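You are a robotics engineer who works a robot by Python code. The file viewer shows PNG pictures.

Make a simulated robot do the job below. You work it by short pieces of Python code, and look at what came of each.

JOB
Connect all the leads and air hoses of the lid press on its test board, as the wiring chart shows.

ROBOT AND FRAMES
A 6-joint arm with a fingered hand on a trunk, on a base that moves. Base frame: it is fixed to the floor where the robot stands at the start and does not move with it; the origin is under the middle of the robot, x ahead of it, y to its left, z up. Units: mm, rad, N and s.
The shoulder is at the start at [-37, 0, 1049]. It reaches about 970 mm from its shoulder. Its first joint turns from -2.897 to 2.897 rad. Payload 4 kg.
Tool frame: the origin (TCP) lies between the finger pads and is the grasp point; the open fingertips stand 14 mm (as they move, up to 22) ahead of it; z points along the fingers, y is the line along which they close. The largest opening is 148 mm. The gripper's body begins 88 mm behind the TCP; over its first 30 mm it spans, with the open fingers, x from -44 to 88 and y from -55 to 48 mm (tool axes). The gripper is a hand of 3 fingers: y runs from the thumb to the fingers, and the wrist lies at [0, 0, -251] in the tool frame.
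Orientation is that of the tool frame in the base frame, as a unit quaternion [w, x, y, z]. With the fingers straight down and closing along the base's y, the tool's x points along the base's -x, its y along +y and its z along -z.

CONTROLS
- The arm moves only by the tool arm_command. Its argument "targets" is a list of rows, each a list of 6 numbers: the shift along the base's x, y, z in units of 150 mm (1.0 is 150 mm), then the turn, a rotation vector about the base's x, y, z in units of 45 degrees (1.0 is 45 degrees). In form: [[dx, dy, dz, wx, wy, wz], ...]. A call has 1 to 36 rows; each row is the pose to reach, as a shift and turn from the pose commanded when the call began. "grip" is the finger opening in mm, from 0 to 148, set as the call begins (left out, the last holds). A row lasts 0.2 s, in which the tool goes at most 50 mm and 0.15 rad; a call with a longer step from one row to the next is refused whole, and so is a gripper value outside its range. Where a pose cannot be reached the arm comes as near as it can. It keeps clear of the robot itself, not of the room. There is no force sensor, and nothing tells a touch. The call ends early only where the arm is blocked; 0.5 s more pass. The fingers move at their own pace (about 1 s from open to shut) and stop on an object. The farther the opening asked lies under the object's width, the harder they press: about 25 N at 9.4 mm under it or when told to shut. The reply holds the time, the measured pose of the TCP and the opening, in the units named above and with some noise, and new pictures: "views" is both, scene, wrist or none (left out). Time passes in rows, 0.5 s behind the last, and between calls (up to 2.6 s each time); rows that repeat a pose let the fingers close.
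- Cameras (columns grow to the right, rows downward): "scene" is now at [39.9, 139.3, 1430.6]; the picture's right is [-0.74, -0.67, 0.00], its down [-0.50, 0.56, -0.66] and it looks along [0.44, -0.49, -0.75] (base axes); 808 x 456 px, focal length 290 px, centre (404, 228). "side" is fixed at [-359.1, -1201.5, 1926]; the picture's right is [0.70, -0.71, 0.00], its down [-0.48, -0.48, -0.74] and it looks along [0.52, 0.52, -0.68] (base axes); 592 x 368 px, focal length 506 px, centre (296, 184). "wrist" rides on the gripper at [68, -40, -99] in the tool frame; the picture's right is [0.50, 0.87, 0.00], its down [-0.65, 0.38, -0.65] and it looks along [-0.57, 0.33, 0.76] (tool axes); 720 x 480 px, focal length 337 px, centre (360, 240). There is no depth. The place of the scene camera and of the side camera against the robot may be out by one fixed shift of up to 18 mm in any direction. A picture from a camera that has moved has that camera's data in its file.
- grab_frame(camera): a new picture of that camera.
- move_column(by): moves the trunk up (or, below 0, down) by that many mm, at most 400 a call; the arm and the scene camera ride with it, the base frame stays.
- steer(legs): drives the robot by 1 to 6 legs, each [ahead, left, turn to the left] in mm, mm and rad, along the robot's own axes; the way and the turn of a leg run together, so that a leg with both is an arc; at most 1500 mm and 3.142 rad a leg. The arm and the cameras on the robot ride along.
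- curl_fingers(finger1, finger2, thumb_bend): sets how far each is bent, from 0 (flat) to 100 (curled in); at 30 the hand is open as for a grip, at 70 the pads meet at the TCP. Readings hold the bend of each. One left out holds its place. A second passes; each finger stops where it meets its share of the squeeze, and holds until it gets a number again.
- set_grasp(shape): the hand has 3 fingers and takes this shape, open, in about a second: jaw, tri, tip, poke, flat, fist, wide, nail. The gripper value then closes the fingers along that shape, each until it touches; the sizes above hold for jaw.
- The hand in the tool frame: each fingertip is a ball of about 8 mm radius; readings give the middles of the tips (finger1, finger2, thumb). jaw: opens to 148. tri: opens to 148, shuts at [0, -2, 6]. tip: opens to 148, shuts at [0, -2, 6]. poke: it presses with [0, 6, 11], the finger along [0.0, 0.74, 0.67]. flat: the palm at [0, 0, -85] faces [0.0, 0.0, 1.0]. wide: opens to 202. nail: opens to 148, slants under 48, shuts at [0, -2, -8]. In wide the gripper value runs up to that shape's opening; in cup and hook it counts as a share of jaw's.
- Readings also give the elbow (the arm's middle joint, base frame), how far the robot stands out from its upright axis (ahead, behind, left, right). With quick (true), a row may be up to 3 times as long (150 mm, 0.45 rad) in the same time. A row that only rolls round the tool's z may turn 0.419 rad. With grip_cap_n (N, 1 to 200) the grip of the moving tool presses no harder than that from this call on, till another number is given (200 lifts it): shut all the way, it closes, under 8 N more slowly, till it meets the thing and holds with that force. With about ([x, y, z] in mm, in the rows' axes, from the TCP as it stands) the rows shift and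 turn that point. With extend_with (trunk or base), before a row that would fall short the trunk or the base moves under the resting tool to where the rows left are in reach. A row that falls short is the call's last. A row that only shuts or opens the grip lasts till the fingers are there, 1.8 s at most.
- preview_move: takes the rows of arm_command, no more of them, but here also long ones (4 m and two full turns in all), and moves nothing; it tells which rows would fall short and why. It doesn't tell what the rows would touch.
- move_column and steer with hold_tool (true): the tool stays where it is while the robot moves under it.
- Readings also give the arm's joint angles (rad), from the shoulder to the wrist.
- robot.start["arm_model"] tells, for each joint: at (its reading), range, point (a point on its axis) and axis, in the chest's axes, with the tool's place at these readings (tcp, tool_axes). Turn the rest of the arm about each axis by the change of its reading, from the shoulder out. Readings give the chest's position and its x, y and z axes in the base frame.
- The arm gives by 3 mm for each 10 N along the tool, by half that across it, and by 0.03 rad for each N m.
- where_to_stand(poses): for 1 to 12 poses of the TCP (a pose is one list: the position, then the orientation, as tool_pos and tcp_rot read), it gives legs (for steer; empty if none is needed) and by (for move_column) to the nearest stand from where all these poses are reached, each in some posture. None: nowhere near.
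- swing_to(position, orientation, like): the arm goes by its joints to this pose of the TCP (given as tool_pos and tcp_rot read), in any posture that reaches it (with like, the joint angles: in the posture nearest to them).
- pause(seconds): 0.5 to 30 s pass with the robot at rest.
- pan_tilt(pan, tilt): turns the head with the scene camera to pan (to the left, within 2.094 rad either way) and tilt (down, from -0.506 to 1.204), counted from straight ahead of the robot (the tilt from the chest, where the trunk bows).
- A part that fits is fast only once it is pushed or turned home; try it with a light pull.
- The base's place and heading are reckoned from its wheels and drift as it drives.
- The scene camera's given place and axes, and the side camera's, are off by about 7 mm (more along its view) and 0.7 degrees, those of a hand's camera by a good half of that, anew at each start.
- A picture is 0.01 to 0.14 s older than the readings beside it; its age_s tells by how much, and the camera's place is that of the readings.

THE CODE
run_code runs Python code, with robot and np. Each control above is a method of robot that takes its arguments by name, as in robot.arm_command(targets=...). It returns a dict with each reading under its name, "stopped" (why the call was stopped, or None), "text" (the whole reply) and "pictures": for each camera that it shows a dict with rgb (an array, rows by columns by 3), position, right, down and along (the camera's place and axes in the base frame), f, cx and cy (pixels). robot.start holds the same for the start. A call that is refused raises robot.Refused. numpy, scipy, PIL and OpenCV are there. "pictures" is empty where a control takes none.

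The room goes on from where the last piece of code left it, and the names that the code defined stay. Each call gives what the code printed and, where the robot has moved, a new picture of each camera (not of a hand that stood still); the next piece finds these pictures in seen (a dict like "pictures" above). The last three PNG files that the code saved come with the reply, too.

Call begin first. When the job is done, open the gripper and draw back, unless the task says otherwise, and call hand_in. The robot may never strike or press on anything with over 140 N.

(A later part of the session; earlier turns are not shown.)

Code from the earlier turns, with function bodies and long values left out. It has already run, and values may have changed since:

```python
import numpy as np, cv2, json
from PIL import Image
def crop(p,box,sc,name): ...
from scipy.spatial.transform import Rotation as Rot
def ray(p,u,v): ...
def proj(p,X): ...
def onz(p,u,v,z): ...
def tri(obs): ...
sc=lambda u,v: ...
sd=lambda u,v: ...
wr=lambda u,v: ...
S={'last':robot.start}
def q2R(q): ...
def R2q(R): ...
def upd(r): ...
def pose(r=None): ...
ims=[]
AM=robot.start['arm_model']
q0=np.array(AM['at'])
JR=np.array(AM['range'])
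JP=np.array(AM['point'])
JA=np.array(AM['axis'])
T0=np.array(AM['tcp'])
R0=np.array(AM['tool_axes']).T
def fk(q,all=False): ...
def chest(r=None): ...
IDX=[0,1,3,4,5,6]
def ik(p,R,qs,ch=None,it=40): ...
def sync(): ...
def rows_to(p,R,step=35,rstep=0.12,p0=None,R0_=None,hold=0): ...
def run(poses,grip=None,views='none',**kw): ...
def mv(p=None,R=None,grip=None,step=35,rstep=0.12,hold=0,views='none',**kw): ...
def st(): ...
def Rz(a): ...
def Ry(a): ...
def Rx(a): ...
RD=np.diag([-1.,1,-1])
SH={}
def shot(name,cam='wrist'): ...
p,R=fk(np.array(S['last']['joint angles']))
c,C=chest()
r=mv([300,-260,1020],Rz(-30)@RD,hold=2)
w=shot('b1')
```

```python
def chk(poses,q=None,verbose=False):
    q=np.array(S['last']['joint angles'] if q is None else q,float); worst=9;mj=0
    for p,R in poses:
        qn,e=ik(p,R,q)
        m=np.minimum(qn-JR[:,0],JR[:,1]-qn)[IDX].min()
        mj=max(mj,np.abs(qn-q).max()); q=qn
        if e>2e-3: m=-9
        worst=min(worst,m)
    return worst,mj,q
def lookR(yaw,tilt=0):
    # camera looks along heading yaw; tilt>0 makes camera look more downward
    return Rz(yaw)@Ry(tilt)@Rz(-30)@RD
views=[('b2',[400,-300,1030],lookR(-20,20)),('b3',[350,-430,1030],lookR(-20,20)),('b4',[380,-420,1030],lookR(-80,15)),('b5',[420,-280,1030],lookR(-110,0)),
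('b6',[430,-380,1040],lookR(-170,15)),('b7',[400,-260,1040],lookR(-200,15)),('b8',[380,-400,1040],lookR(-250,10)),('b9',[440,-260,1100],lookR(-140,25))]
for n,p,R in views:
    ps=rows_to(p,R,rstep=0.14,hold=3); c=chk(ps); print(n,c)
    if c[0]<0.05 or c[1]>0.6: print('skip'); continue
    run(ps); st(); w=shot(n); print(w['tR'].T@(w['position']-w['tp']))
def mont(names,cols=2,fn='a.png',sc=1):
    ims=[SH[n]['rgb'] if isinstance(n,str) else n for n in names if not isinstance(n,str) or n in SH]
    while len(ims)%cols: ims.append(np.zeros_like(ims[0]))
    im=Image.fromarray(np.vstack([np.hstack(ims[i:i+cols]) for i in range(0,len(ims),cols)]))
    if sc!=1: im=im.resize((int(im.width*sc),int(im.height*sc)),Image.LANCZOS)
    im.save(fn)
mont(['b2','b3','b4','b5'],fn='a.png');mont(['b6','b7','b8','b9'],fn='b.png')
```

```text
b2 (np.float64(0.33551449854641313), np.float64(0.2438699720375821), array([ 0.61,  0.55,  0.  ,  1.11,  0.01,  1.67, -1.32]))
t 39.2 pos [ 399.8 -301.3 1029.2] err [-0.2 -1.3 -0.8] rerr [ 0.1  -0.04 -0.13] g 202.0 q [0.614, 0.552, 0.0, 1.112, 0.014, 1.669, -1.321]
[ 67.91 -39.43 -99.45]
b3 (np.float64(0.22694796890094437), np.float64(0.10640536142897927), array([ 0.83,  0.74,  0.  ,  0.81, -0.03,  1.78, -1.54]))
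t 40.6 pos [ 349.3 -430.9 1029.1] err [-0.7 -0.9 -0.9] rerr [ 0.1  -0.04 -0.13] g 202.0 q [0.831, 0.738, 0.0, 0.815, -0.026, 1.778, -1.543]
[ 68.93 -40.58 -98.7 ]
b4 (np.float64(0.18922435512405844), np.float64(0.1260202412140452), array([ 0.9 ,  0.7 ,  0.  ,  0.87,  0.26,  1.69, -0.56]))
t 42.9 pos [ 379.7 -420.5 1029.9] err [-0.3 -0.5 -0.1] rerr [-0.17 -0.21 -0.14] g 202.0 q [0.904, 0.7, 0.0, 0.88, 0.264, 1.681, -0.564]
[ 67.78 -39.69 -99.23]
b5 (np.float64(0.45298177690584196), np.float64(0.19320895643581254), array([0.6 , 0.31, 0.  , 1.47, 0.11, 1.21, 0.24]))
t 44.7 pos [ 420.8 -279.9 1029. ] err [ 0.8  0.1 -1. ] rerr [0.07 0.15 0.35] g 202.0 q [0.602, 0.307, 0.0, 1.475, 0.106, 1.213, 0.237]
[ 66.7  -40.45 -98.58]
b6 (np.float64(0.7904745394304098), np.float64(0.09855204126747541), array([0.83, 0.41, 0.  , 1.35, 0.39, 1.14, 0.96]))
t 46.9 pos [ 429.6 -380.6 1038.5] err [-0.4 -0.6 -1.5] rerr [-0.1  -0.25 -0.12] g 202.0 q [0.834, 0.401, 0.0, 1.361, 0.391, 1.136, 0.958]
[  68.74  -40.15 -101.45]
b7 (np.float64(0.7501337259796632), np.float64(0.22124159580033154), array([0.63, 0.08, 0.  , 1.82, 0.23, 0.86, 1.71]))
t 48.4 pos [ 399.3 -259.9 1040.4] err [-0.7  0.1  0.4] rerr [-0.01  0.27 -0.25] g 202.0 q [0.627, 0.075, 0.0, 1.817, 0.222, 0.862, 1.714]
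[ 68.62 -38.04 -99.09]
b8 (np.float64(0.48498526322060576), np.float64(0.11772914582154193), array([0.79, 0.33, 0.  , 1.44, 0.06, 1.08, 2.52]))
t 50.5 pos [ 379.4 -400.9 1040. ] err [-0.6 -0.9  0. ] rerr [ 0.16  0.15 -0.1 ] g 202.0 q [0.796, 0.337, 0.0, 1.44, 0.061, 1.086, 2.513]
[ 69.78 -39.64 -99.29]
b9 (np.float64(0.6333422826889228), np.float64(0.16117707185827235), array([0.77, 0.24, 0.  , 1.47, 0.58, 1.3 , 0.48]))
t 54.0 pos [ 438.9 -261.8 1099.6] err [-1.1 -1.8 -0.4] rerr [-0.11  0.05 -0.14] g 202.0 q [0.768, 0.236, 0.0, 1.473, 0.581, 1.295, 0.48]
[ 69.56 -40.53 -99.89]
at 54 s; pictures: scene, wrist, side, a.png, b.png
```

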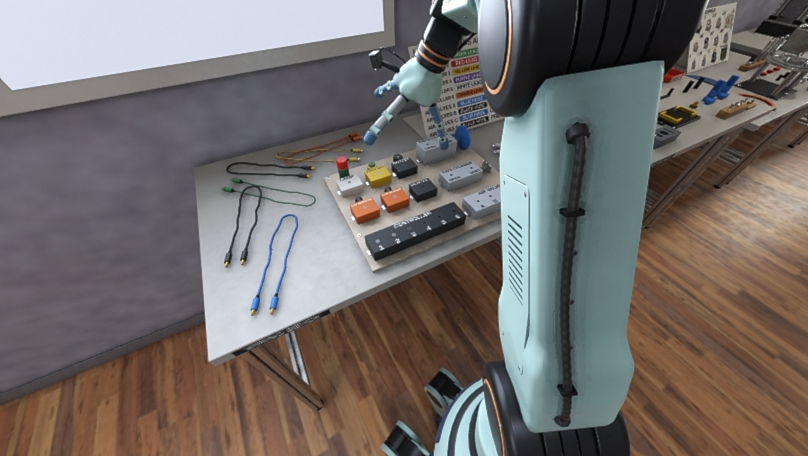

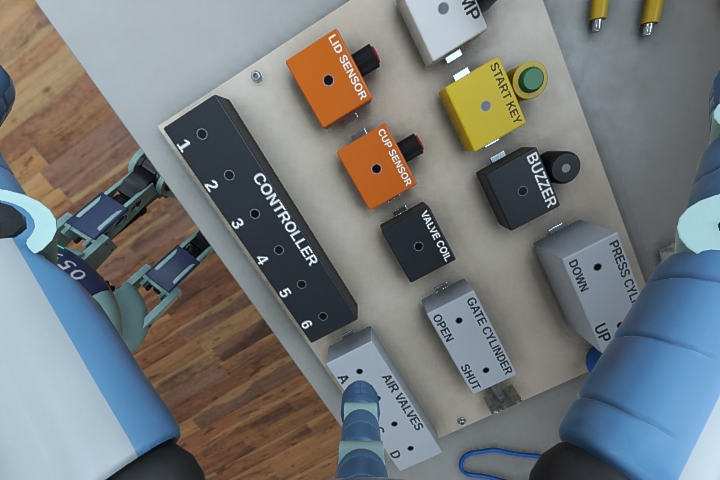

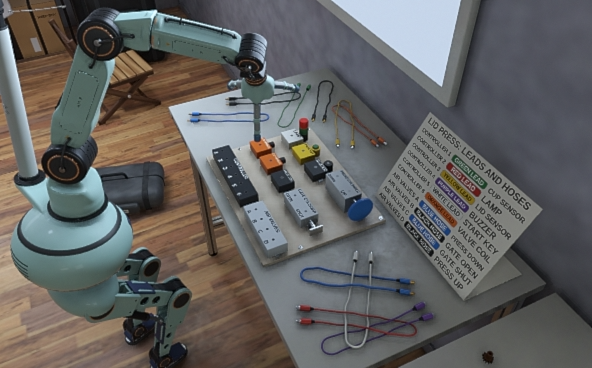

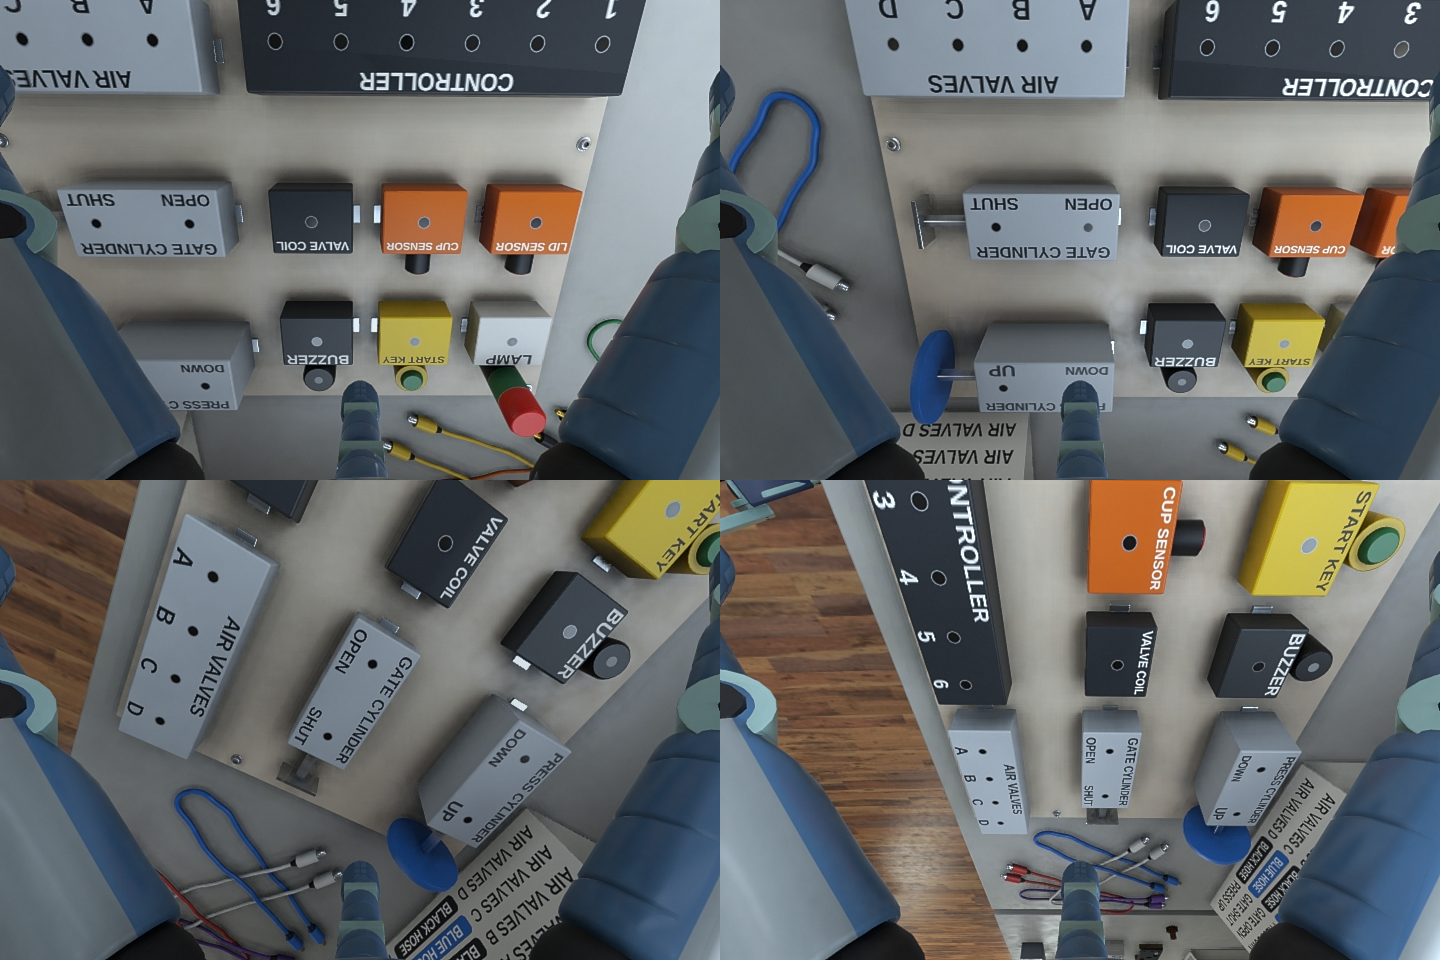

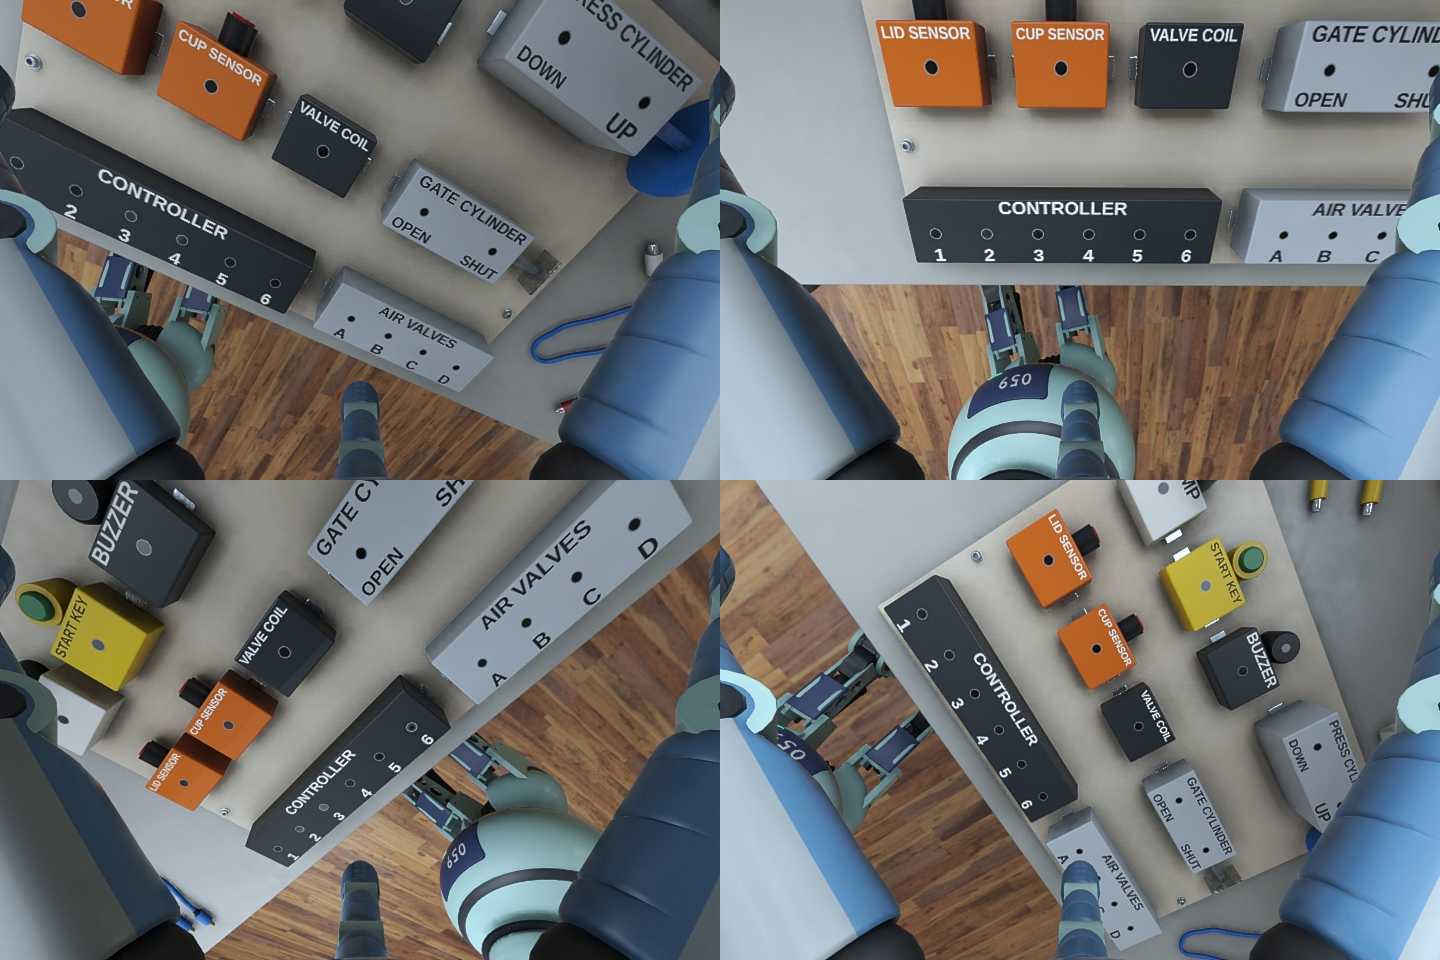

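```python
from scipy.optimize import least_squares, minimize
from scipy import ndimage as ndi
OB={
'b1':dict(c6=(263,115),c5=(326,137),c4=(384,157),c3=(437,176),c2=(486,193),c1=(532,209),A=(131,68),B=(50,40),open=(143,225),shut=(42,199),coil=(259,249),cup=(353,274),lid=(435,295),buz=(245,316),key=(322,334),lamp=(391,349),down=(137,338)),
'b2':dict(c6=(275,41),c5=(341,42),c4=(407,42),c3=(472,43),c2=(537,44),c1=(602,44),A=(153,40),B=(87,40),C=(22,39),open=(189,223),shut=(96,223),coil=(311,222),cup=(424,222),lid=(536,223),buz=(317,341),key=(415,341),lamp=(512,342),down=(205,386)),
'b3':dict(c6=(487,47),c5=(552,48),c4=(617,48),c3=(681,49),A=(366,46),B=(302,45),C=(238,45),D=(173,44),open=(368,227),shut=(276,227),coil=(484,226),cup=(596,226),buz=(467,343),key=(564,344),up=(283,388)),
'b4':dict(A=(213,97),B=(193,151),C=(176,198),D=(160,241),open=(372,184),shut=(328,256),coil=(445,63),buz=(570,152),key=(673,29),down=(525,279),up=(467,339)),
'b5':dict(c3=(200,21),c4=(219,98),c5=(234,157),c6=(245,205),A=(262,271),B=(269,299),C=(275,323),D=(280,343),open=(386,272),shut=(385,316),coil=(397,185),cup=(409,63),buz=(539,186),key=(589,66),down=(541,290),up=(519,334)),
'b6':dict(c1=(16,163),c2=(76,190),c3=(131,216),c4=(182,240),c5=(230,262),c6=(275,283),A=(351,319),B=(388,336),C=(423,352),D=(456,368),open=(424,212),shut=(492,251),coil=(323,151),cup=(211,86),lid=(79,9),down=(564,37),up=(644,102)),
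'b7':dict(c1=(216,233),c2=(267,234),c3=(318,234),c4=(369,234),c5=(420,235),c6=(470,235),A=(564,235),B=(613,235),C=(662,235),open=(609,70),coil=(470,69),cup=(341,68),lid=(211,67)),
'b8':dict(c1=(278,369),c2=(300,349),c3=(324,327),c4=(350,303),c5=(379,277),c6=(412,247),A=(482,183),B=(526,143),C=(577,97),D=(635,44),open=(361,73),coil=(284,172),cup=(228,245),lid=(184,303),buz=(144,68),key=(97,165),lamp=(63,240)),
'b9':dict(c1=(202,134),c2=(229,175),c3=(255,214),c4=(279,250),c5=(301,284),c6=(323,316),A=(359,371),D=(410,448),open=(459,320),shut=(486,370),coil=(418,246),cup=(376,169),lid=(328,80),buz=(523,191),key=(486,106),lamp=(443,8),down=(597,267))}
CAL=np.zeros(9)
def camof(p,cal=None):
    cal=CAL if cal is None else cal
    Rc=np.c_[p['right'],p['down'],p['along']]
    U,_,Vt=np.linalg.svd(Rc);Rc=U@Vt
    return np.asarray(p['position'],float)+Rc@cal[:3],Rc@Rot.from_rotvec(cal[3:6]).as_matrix(),p['f']*(1+cal[6]),cal[7]
def pj(p,X,cal=None):
    o,Rc,f,k=camof(p,cal); d=(np.asarray(X,float)-o)@Rc
    xy=d[...,:2]/d[...,2:]; xy=xy*(1+k*(xy**2).sum(-1,keepdims=True))
    return xy*f+[p['cx']-.5,p['cy']-.5]
def wray(p,u,v):
    o,Rc,f,k=camof(p); xy=(np.array([u,v],float)-[p['cx']-.5,p['cy']-.5])/f; x=xy.copy()
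    for _ in range(8): x=xy/(1+k*(x@x))
    d=Rc@np.r_[x,1]; return o,d/np.linalg.norm(d)
def wz(p,u,v,z):
    o,d=wray(p,u,v); return o+d*(z-o[2])/d[2]
def wtri(obs):
    A=np.zeros((3,3));b=np.zeros(3)
    for p,u,v in obs:
        o,d=wray(p,u,v);M=np.eye(3)-np.outer(d,d);A+=M;b+=M@o
    X=np.linalg.solve(A,b)
    return X,[np.round(pj(p,X)-[u,v],1).tolist() for p,u,v in obs]
names=sorted({k for o in OB.values() for k in o})
SK={k:wtri([(SH[n],*o[k]) for n,o in OB.items() if k in o])[0] for k in names}
def ba(OB,free):
    def res(x):
        cal=np.zeros(9);cal[free]=x[:len(free)];X=x[len(free):].reshape(-1,3)
        return np.concatenate([(pj(SH[n],X[[names.index(k) for k in o]],cal)-np.array(list(o.values()))).ravel() for n,o in OB.items()])
    x0=np.r_[np.zeros(len(free)),np.array([SK[k] for k in names]).ravel()]
    f=least_squares(res,x0,x_scale='jac',loss='soft_l1');cal=np.zeros(9);cal[free]=f.x[:len(free)]
    print('rms',np.sqrt(np.mean(f.fun**2)),'cal',np.round(cal[:3],2),np.round(np.degrees(cal[3:6]),3),'%.4f %.4f'%tuple(cal[6:8]))
    return cal,dict(zip(names,f.x[len(free):].reshape(-1,3))),f
ba(OB,[0,1,2,3,4,5]);CAL,SK,f=ba(OB,[0,1,2,3,4,5,6,7])
for n,o in OB.items():
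    e=np.array([pj(SH[n],SK[k])-o[k] for k in o]); print(n,e.mean(0),e.std(0))
for k in names: print(k,SK[k])
print(repr(SH['b2']['position']),SH['b2']['right'].tolist())
```

```text
rms 0.726397235927814 cal [-1.46 -1.66  1.91] [0.14 0.1  0.26] 0.0000 0.0000
rms 0.7210533028193202 cal [-1.42 -2.08 -0.09] [0.07 0.09 0.26] 0.0073 0.0021
b1 [-0.35  0.4 ] [1.03 1.21]
b2 [-0.2  -0.63] [0.32 0.37]
b3 [0.11 0.53] [0.18 0.44]
b4 [-0.12  0.13] [0.45 0.39]
b5 [ 0.67 -0.07] [1.11 0.3 ]
b6 [0.24 0.05] [0.25 0.54]
b7 [-0.75 -0.9 ] [0.32 0.35]
b8 [0.38 0.33] [0.5 0.4]
b9 [-0.22  0.3 ] [0.4  0.35]
A [ 273.16 -398.97  894.38]
B [ 258.39 -438.4   894.9 ]
C [ 243.65 -477.74  894.79]
D [ 227.87 -517.86  893.44]
buz [ 533.25 -393.08  888.48]
c1 [ 377.68 -123.16  895.07]
c2 [ 362.54 -163.38  894.87]
c3 [ 347.13 -203.63  894.7 ]
c4 [ 331.82 -243.81  894.91]
c5 [ 316.74 -284.07  894.92]
c6 [ 301.33 -324.41  894.96]
coil [ 424.89 -352.38  889.63]
cup [ 456.65 -267.89  890.08]
down [ 523.11 -490.13  917.8 ]
key [ 564.57 -308.7   889.28]
lamp [ 597.03 -223.64  888.61]
lid [ 488.76 -183.71  890.03]
open [ 391.42 -440.41  896.04]
shut [ 366.2  -507.94  895.79]
up [ 498.1  -558.46  916.5 ]
array([ 362.3, -288. , 1149.5]) [0.3436, 0.9391, 0.0031]
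at 54 s; pictures: none, as the robot has not moved
```

```python
def go(p,R=None,hold=2,rstep=0.14,step=40,**kw):
    R=S['R'] if R is None else R
    ps=rows_to(p,R,step=step,rstep=rstep,hold=hold); c=chk(ps)
    if c[0]<0.03 or c[1]>0.6: raise Exception('bad path %s'%(c,))
    return run(ps,**kw)
go([480,100,1030],lookR(-110,20)); st(); shot('l1')
go([470,130,950],lookR(-110,15)); st(); shot('l2')
go([480,140,950],lookR(-20,15)); st(); shot('l3')
go([620,20,1020],lookR(-60,15)); st(); shot('l4')
mont(['l1','l2','l3','l4'])
```

```text
t 56.6 pos [ 479.4   99.  1029.6] err [-0.6 -1.  -0.4] rerr [-0.01  0.1  -0.21] g 202.0 q [-0.044, 0.166, 0.0, 1.695, 0.374, 0.998, 0.731]
t 57.7 pos [469.6 130.5 950.5] err [-0.4  0.5  0.5] rerr [ 0.   -0.01 -0.02] g 202.0 q [-0.152, 0.255, 0.0, 1.789, 0.278, 0.81, 0.841]
t 60.5 pos [480.2 139.1 948.8] err [ 0.2 -0.9 -1.2] rerr [ 0.17 -0.07  0.21] g 202.0 q [-0.211, 0.503, 0.0, 1.367, 0.105, 1.319, -0.525]
t 62.1 pos [ 618.9   17.9 1018.8] err [-1.1 -2.1 -1.2] rerr [ 0.   -0.17 -0.18] g 202.0 q [0.059, 0.897, 0.0, 0.405, 0.237, 1.798, -0.019]
at 62 s; pictures: scene, wrist, side, a.png
```

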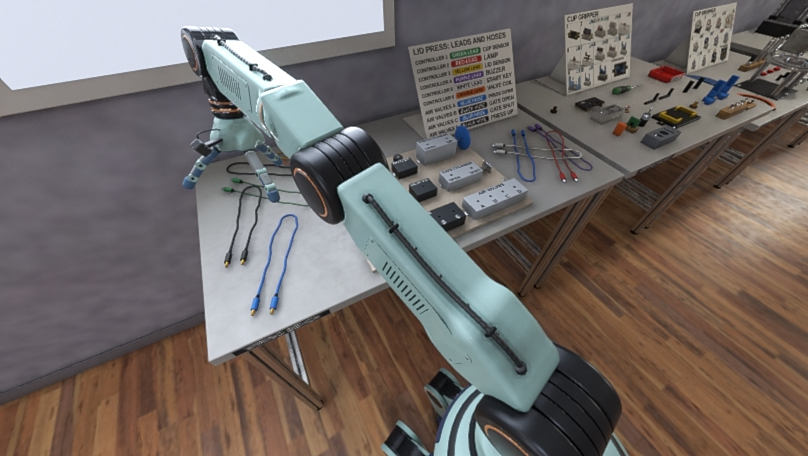

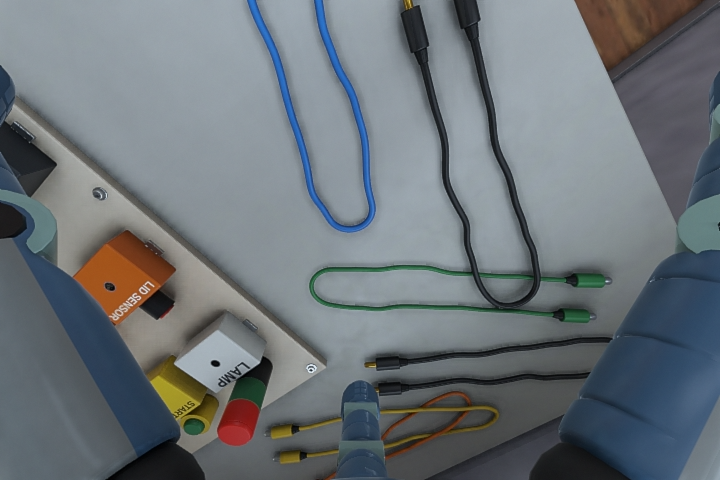

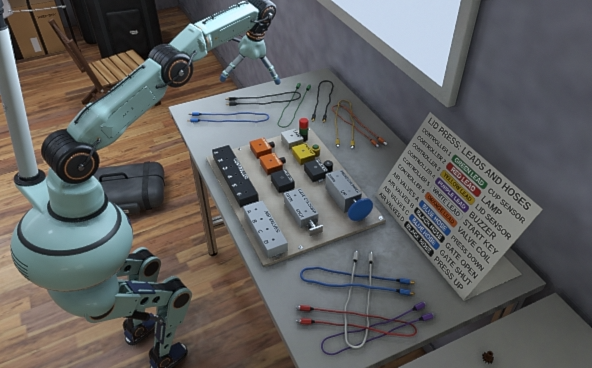

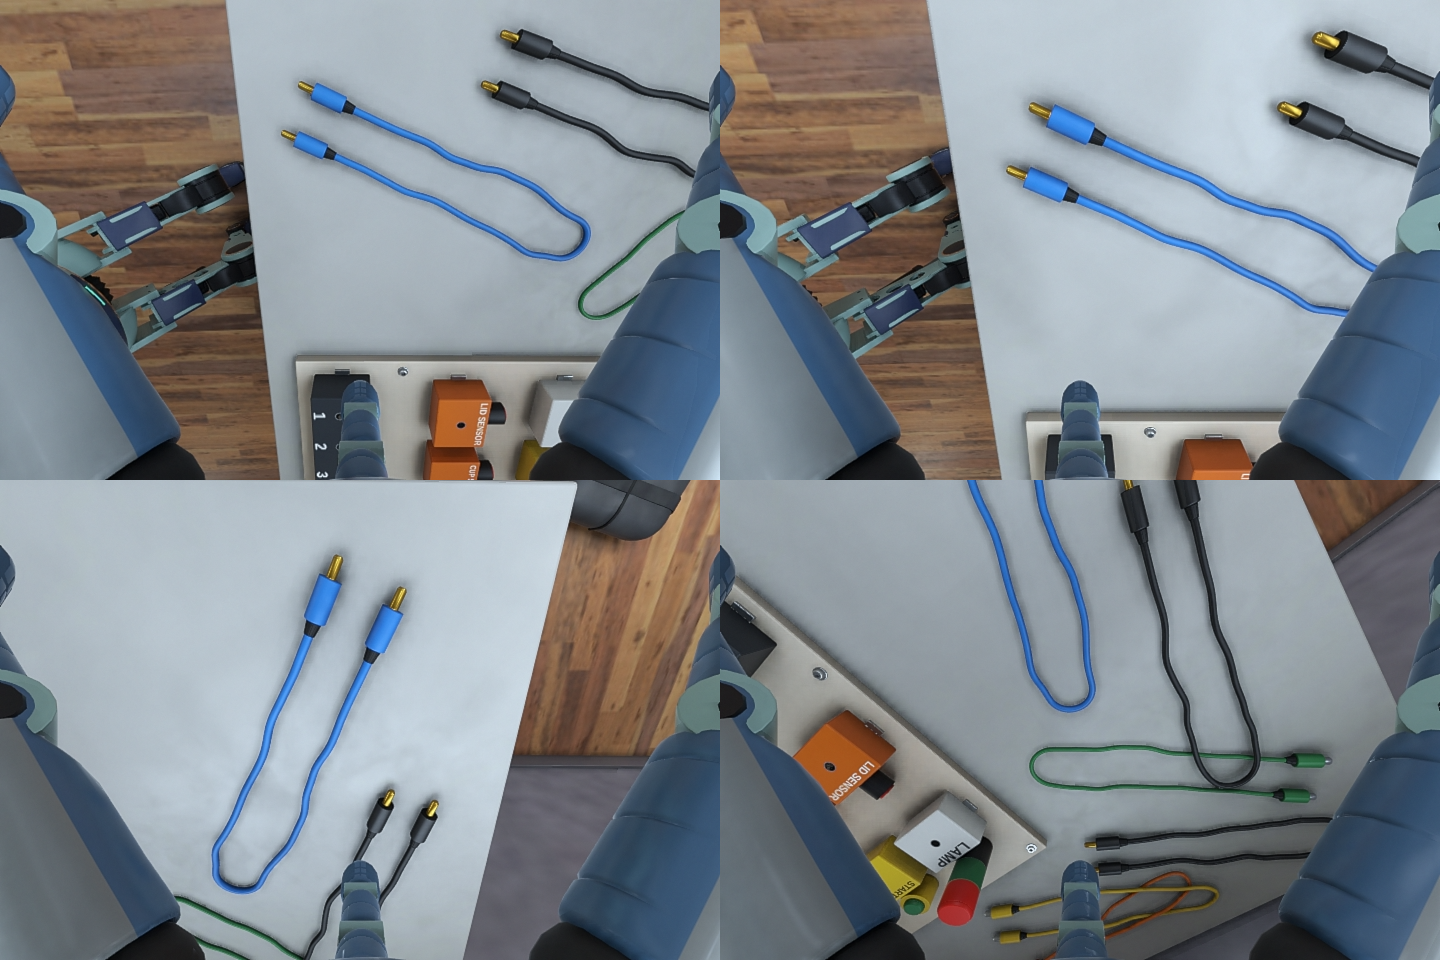

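```python
from PIL import ImageDraw
print(wtri([(SH['l1'],298,85),(SH['l2'],309,105),(SH['l3'],402,107)]))
print(wtri([(SH['l1'],281,133),(SH['l2'],287,169),(SH['l3'],338,75)]))
print(wtri([(SH['l1'],354,110),(SH['l2'],385,141),(SH['l3'],370,181)]))
print(wtri([(SH['l1'],335,156),(SH['l2'],357,199),(SH['l3'],309,156)]))
def ortho(p,c,z,half=50,res=0.2,grid=10,ang=0):
    # top view: image up = +x, left = +y (turned by ang)
    hx,hy=(half,half) if np.isscalar(half) else half
    nx,ny=int(2*hx/res),int(2*hy/res)
    a=(hx-(np.arange(nx)+.5)*res)[:,None]*np.ones((1,ny));b=(hy-(np.arange(ny)+.5)*res)[None,:]*np.ones((nx,1))
    X=np.stack([a,b,0*a],-1)@Rz(ang).T+[c[0],c[1],z]
    uv=pj(p,X).astype(np.float32)
    im=cv2.remap(np.ascontiguousarray(p['rgb']),uv[...,0],uv[...,1],cv2.INTER_CUBIC)
    if grid:
        I=Image.fromarray(im);d=ImageDraw.Draw(I)
        for t in np.arange(-(hx//grid)*grid,hx,grid):
            y=(hx-t)/res; d.line([(0,y),(8,y)],fill=(255,0,0)); d.text((10,y-5),'%d'%(t+(c[0] if ang==0 else 0)),fill=(255,0,0))
        for t in np.arange(-(hy//grid)*grid,hy,grid):
            x=(hy-t)/res; d.line([(x,0),(x,8)],fill=(255,0,0)); d.text((x-8,10),'%d'%(t+(c[1] if ang==0 else 0)),fill=(255,0,0))
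        im=np.array(I)
    return im
mont([ortho(SH[n],(455,125),856,half=50,res=0.2) for n in ['l1','l2','l3']],cols=3)
```

```text
(array([453.94, 174.24, 851.88]), [[-0.1, 1.2], [0.6, -0.0], [1.6, -0.4]])
(array([425.81, 145.2 , 854.61]), [[-0.2, 1.7], [-0.1, -0.5], [1.8, 0.5]])
(array([489.09, 140.96, 855.78]), [[-0.5, 1.4], [-0.4, -1.7], [0.2, 1.0]])
(array([460.94, 112.5 , 858.34]), [[-0.7, 1.7], [0.4, -0.7], [1.7, 0.6]])
at 62 s; pictures: a.png
```

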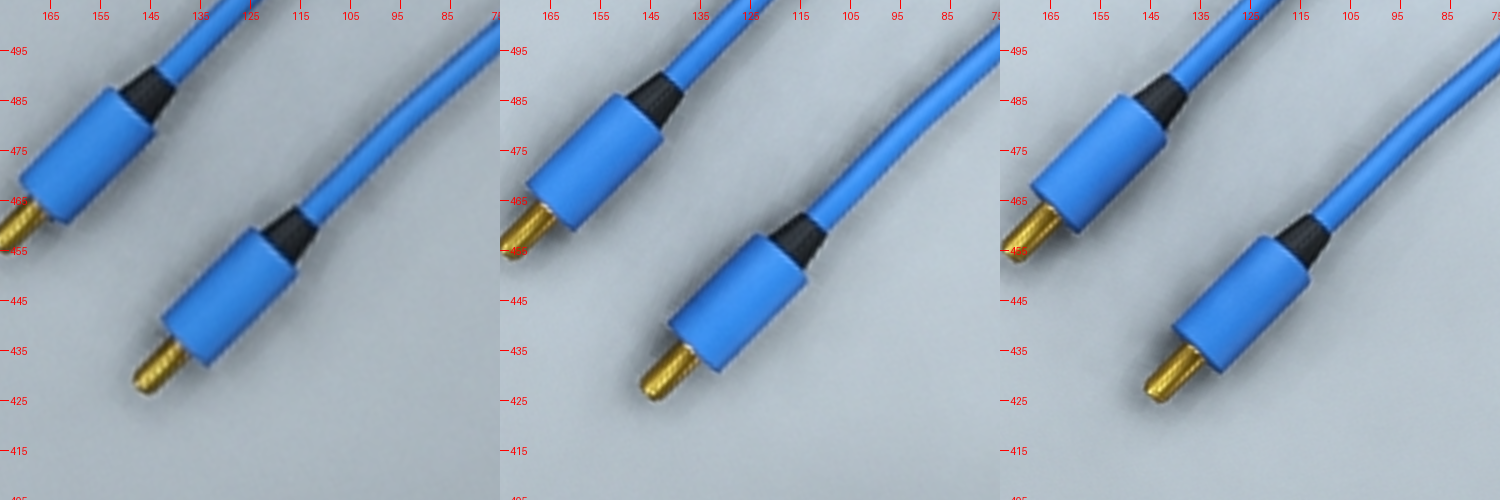

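```python
go([440,60,1050],lookR(-110,0))
upd(robot.set_grasp(shape='jaw'))
ims=[]
for a in [(50,50,50),(65,65,50),(65,65,65),(65,65,72),(45,45,80),(45,45,90),(45,45,100),(65,65,100)]:
    r=upd(robot.curl_fingers(finger1=a[0],finger2=a[1],thumb_bend=a[2])); r=upd(robot.pause(seconds=0.5))
    print(a,r['bend'],r['fingertips'],r['grip_width'])
    ims.append(shot('f%d_%d'%(a[0],a[2]))['rgb'])
mont(ims,cols=3,sc=0.7)
r=upd(robot.set_grasp(shape='jaw'))
```

```text
(50, 50, 50) [50.0, 50.0, 50.0] [[39.7, 22.6, 5.4], [-38.9, 22.1, 5.7], [0.2, -46.4, 6.3]] 64.7
(65, 65, 50) [65.0, 65.0, 51.0] [[15.6, 8.9, 6.0], [-14.9, 8.5, 6.3], [0.1, -45.6, 5.7]] 40.4
(65, 65, 65) [65.0, 65.0, 65.0] [[15.6, 8.9, 6.0], [-14.9, 8.5, 6.3], [0.1, -16.4, 6.0]] 14.9
(65, 65, 72) [65.0, 65.0, 72.0] [[15.6, 8.9, 6.0], [-14.9, 8.5, 6.3], [-0.4, -5.8, 3.7]] 4.8
(45, 45, 80) [45.0, 45.0, 83.0] [[46.8, 27.4, 5.9], [-47.4, 26.5, 5.9], [-0.1, 11.4, -12.9]] 38.1
(45, 45, 90) [45.0, 45.0, 92.0] [[46.8, 27.4, 5.9], [-47.4, 26.5, 5.9], [0.3, 20.6, -27.5]] 43.2
(45, 45, 100) [45.0, 45.0, 100.0] [[46.8, 27.4, 5.9], [-47.4, 26.5, 5.9], [0.1, 27.5, -40.8]] 51.7
(65, 65, 100) [65.0, 65.0, 100.0] [[14.7, 8.9, 5.6], [-15.1, 9.0, 4.9], [-0.3, 29.0, -37.9]] 35.7
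at 79 s; pictures: scene, wrist, side, a.png
```

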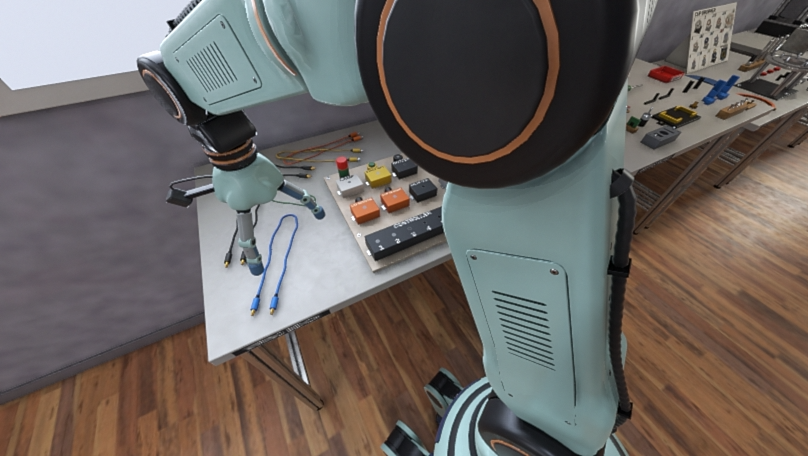

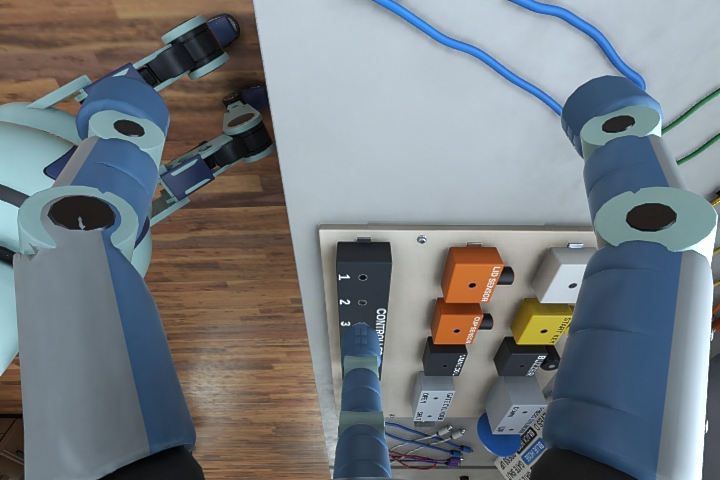

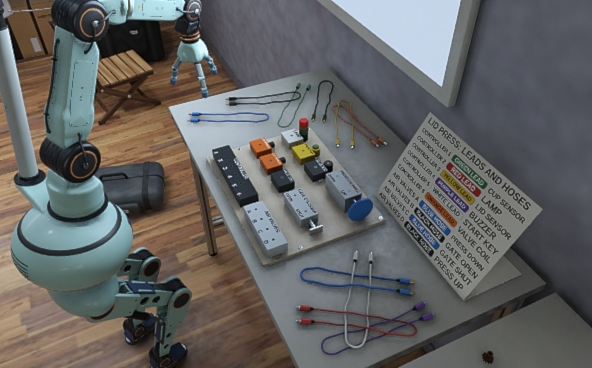

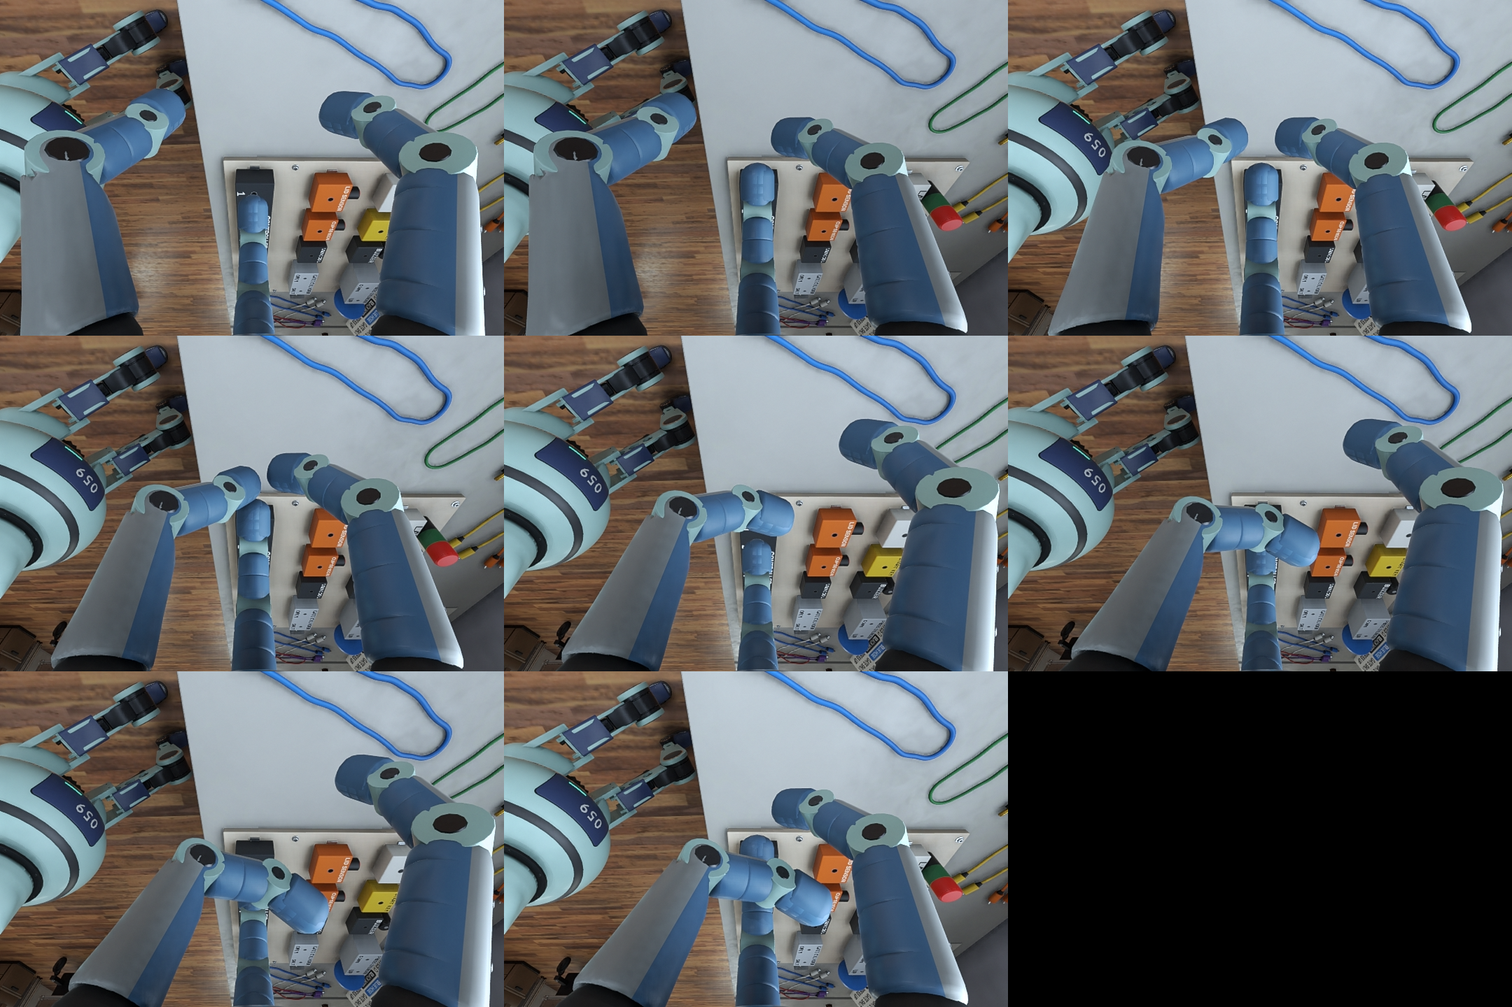

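```python
# mean camera pose in tool frame
cs=[];Rs=[]
for n,p in SH.items():
    o,Rc,f,k=camof(p); cs.append(p['tR'].T@(o-p['tp'])); Rs.append(p['tR'].T@Rc)
CT=np.mean(cs,0);RCT=Rot.from_matrix(np.array(Rs)).mean().as_matrix();print(CT,np.std(cs,0));print(RCT)
def tray(u,v):
    d=RCT@np.r_[(np.array([u,v])-[359.5,239.5])/(336.6*(1+CAL[6])),1];return CT,d/np.linalg.norm(d)
def tpj(X):
    d=(np.asarray(X,float)-CT)@RCT; return d[...,:2]/d[...,2:]*336.6*(1+CAL[6])+[359.5,239.5]
e1=np.array([.866,.5,0]);n1=np.array([.5,-.866,0])
for nm,(u,v),off in [('dip65',(446,184),8),('pip65',(524,229),9),('dip50',(533,153),8),('pip50',(621,217),9)]:
    o,d=tray(u,v);t=(off-o@n1)/(d@n1);X=o+t*d;print(nm,X@e1,X[2])
n1=np.array([1.,0,0])
for nm,(u,v),off in [('tdip100',(397,287),8),('tpip100',(290,265),9),('tdip80',(349,231),8),('tpip80',(254,246),9),('tdip65',(302,192),8),('tpip65',(190,222),9)]:
    o,d=tray(u,v);t=(off-o@n1)/(d@n1);X=o+t*d;print(nm,X)
p=SH['f65_65'];I=Image.fromarray(p['rgb']).resize((1440,960),Image.LANCZOS);d=ImageDraw.Draw(I)
for X in p['tips']:
    uv=(tpj(X)+.5)*2;rr=8*339*2/np.linalg.norm(X-CT);d.ellipse([uv[0]-rr,uv[1]-rr,uv[0]+rr,uv[1]+rr],outline=(255,0,0))
I.crop((300,200,1200,800)).save('a.png')
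```

```text
[ 69.1  -42.04 -97.93] [0.79 0.6  0.76]
[[ 0.5  -0.66 -0.56]
 [ 0.87  0.38  0.33]
 [-0.   -0.65  0.76]]
dip65 34.3391102151485 -5.418047791133546
pip65 47.17979161151938 -37.065024699517345
dip50 59.45250561357288 -9.494380043659206
pip50 63.84806390642126 -43.61356053044711
tdip100 [  8.     6.35 -30.38]
tpip100 [  9.   -27.05 -38.46]
tdip80 [  8.   -10.41 -14.06]
tpip80 [  9.   -36.66 -36.72]
tdip65 [  8.   -27.95  -4.78]
tpip65 [  9.   -51.64 -36.84]
at 79 s; pictures: a.png
```

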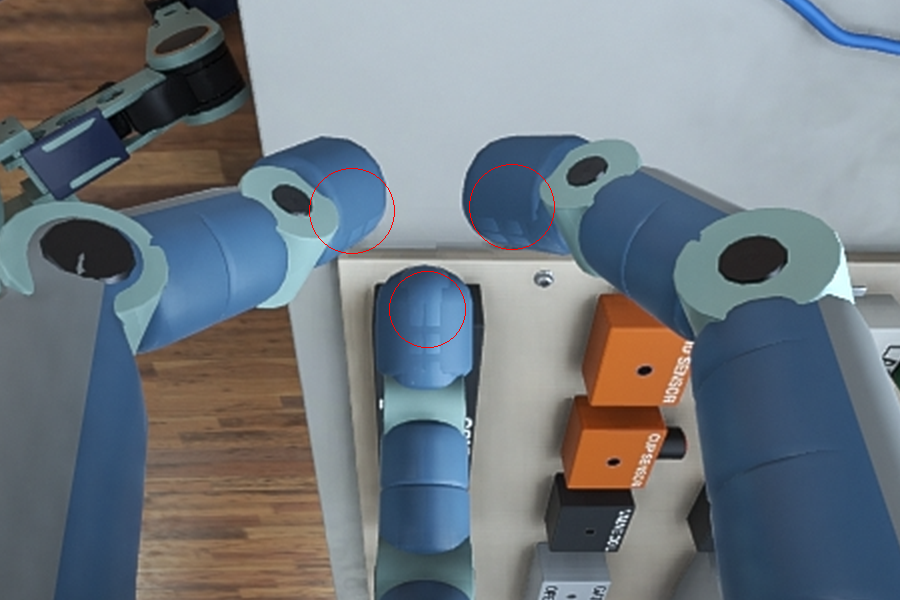

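```python
Z=np.array([0,0,1.])
def hd(a): return np.array([np.cos(np.radians(a)),np.sin(np.radians(a)),0])
def pickR(head,al=45):
    t=hd(head);a=np.radians(al)
    z=-np.cos(a)*Z+np.sin(a)*t; y=-(np.sin(a)*Z+np.cos(a)*t)
    return np.c_[np.cross(y,z),y,z]
R=pickR(136.5,45)
ps=rows_to([445,128,960],R); print(len(ps),chk(ps))
for k in range(0,len(ps),2): print(chk(ps[:k+1]))
```

```text
7 (np.float64(0.3615750740077053), np.float64(0.10365133251624963), array([-0.01,  0.62,  0.  ,  1.31,  0.51,  1.65,  0.64]))
(np.float64(0.7657424208771793), np.float64(0.10365133251624963), array([-0.11,  0.18,  0.  ,  1.61,  0.07,  1.24,  0.94]))
(np.float64(0.6428740758760974), np.float64(0.10365133251624963), array([-0.06,  0.31,  0.  ,  1.52,  0.25,  1.36,  0.81]))
(np.float64(0.5068047830378504), np.float64(0.10365133251624963), array([-0.03,  0.46,  0.  ,  1.42,  0.39,  1.5 ,  0.71]))
(np.float64(0.3615750740077053), np.float64(0.10365133251624963), array([-0.01,  0.62,  0.  ,  1.31,  0.51,  1.65,  0.64]))
at 79 s; pictures: none, as the robot has not moved
```

```python
def curl(a,b,c,w=0):
    k={}
    if a is not None:k['finger1']=a
    if b is not None:k['finger2']=b
    if c is not None:k['thumb_bend']=c
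    r=upd(robot.curl_fingers(**k))
    if w: r=upd(robot.pause(seconds=w))
    print('bend',r['bend'],r['fingertips'],r['grip_width']); return r
PIN=np.array([0,8.4,6.])
curl(62,62,52)
R=pickR(136.5,45)
g=np.array([449.5,123.0,0]);g[2]=856+60
go(g-R@PIN,R);st();shot('p0')
g[2]=856+25
go(g-R@PIN,R,step=20);st();shot('p1')
```

```text
bend [59.0, 59.0, 51.0] [[23.2, 13.1, 7.5], [-22.0, 12.6, 7.9], [-0.7, -48.9, 8.6]] 51.4
t 82.4 pos [449.3 122.8 925.8] err [ 1.03 -1.37 -0.38] rerr [-0.14 -0.13  0.15] g 41.9 q [-0.003, 0.672, 0.0, 1.314, 0.506, 1.595, 0.607]
t 83.3 pos [448.7 123.  891.1] err [ 0.43 -1.17 -0.08] rerr [-0.14 -0.13  0.15] g 41.9 q [-0.005, 0.723, 0.0, 1.326, 0.506, 1.541, 0.578]
at 83 s; pictures: scene, wrist, side
```

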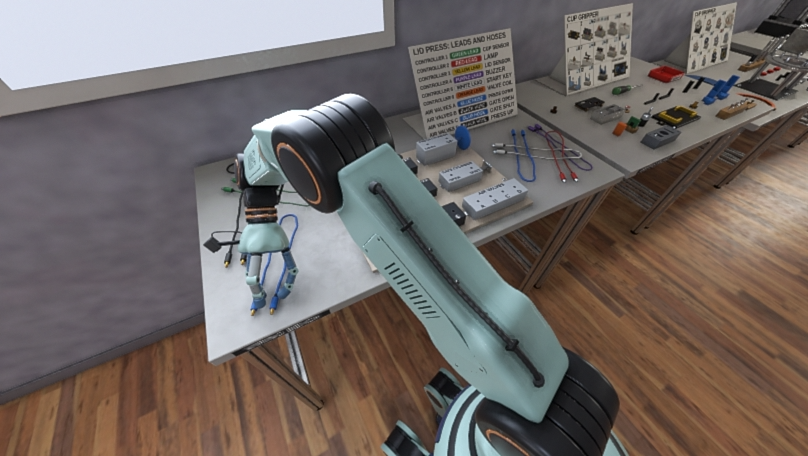

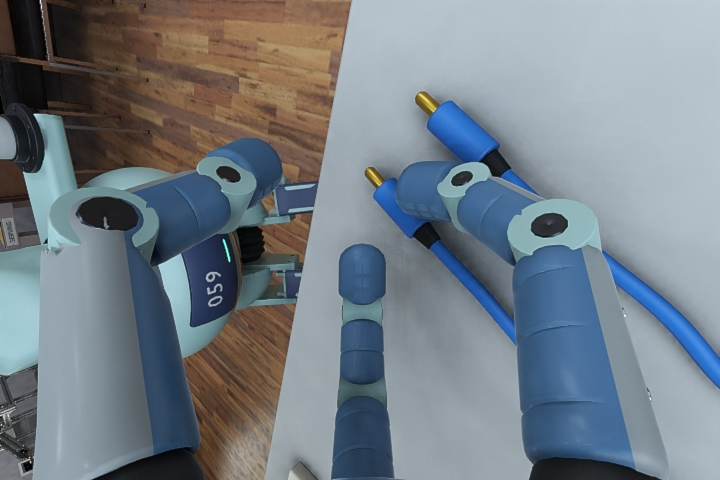

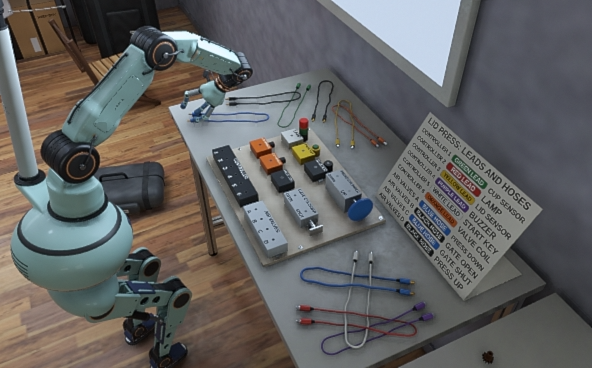

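```python
HOSE=dict(pr=3.0,pl=14.,br=6.5,bl=25.,cr0=4.3,cr1=3.0,cl=9.)
def sil(o,A,t,s0,s1,r0,r1,n=2):
    out=[]
    for sg in(1,-1):
        pts=[]
        for k in np.linspace(0,1,n):
            c=A+t*(s0+(s1-s0)*k);v=c-o;m=np.cross(t,v);m/=np.linalg.norm(m);pts.append(c+sg*m*(r0+(r1-r0)*k))
        out.append(np.array(pts))
    return out
def circ(c,t,r,n=25):
    a=np.cross(t,[.3,.5,.81]);a/=np.linalg.norm(a);b=np.cross(t,a);th=np.linspace(0,2*np.pi,n)
    return c+r*(np.outer(np.cos(th),a)+np.outer(np.sin(th),b))
def plug_lines(o,F,t,M):
    L=sil(o,F,t,-M['bl'],0,M['br'],M['br'])+sil(o,F,t,0,M['pl']-M['pr'],M['pr'],M['pr'])+sil(o,F,t,-M['bl']-M['cl'],-M['bl'],M['cr1'],M['cr0'])
    c=F+t*(M['pl']-M['pr']);v=(c-o)/np.linalg.norm(c-o)
    return L+[circ(F,t,M['br']),circ(F-t*M['bl'],t,M['br']),circ(c,v,M['pr'])]
def over(p,lines,c=None,half=70,sc=5,col=(255,0,0),f=None,grid=True):
    f=f or (lambda X:pj(p,X))
    if c is None: c=np.mean([f(l).mean(0) for l in lines],0)
    x0,y0=int(c[0]-half),int(c[1]-half)
    I=Image.fromarray(p['rgb']).crop((x0,y0,x0+2*half,y0+2*half)).resize((2*half*sc,2*half*sc),Image.BICUBIC);d=ImageDraw.Draw(I)
    for l in lines:
        uv=(f(l)-[x0,y0]+.5)*sc; d.line([tuple(a) for a in uv],fill=col)
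    if grid:
        for u in range((x0//20+1)*20,x0+2*half,20): x=(u-x0+.5)*sc;d.line([(x,0),(x,6)],fill=(255,255,0));d.text((x-8,7),str(u),fill=(255,255,0))
        for v in range((y0//20+1)*20,y0+2*half,20): y=(v-y0+.5)*sc;d.line([(0,y),(6,y)],fill=(255,255,0));d.text((8,y-5),str(v),fill=(255,255,0))
    return np.array(I)
t=hd(136.3);F=np.array([435.6,136.0,856])
mont([over(SH[n],plug_lines(camof(SH[n])[0],F,t,HOSE),half=60,sc=4) for n in['l2','p0','p1']],cols=3)
for h in [12,8,6,5,4,3,2,1]:
    g[2]=856+h; mv(g-R@PIN,step=10,hold=1); w=shot('tmp'); print(h,pose()[0]-S['p'],camof(w)[0]-R@CT-S['p'],S['last']['fingertips'][:2])
```

```text
12 [-0.37  0.73  0.02] [-0.64  0.14 -0.93] [[20.4, 12.0, 6.2], [-20.4, 11.8, 5.8]]
8 [ 0.63 -0.87  0.22] [-1.24  0.14 -1.54] [[20.3, 11.4, 6.1], [-20.4, 11.8, 5.8]]
6 [-1.17  0.03  1.22] [-0.64 -1.26  0.06] [[20.3, 11.4, 6.1], [-20.4, 11.8, 5.8]]
5 [ 0.53 -0.67 -0.58] [-1.54 -0.76 -0.53] [[18.8, 10.9, 6.1], [-20.3, 10.9, 6.3]]
4 [-0.87 -1.37  0.02] [-0.54 -1.66  1.97] [[19.9, 9.9, 5.3], [-20.3, 10.9, 6.3]]
3 [-0.57 -0.47  0.92] [-0.94  1.14 -0.04] [[18.8, 11.5, 5.8], [-19.7, 11.9, 5.1]]
2 [-0.57 -0.67  2.02] [-1.05  0.94  1.06] [[18.8, 11.5, 5.8], [-18.9, 9.3, 6.9]]
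1 [-0.07 -1.47  2.12] [-0.74  0.64  2.06] [[19.4, 9.5, 5.5], [-17.9, 10.9, 4.2]]
at 91 s; pictures: scene, wrist, side, a.png
```

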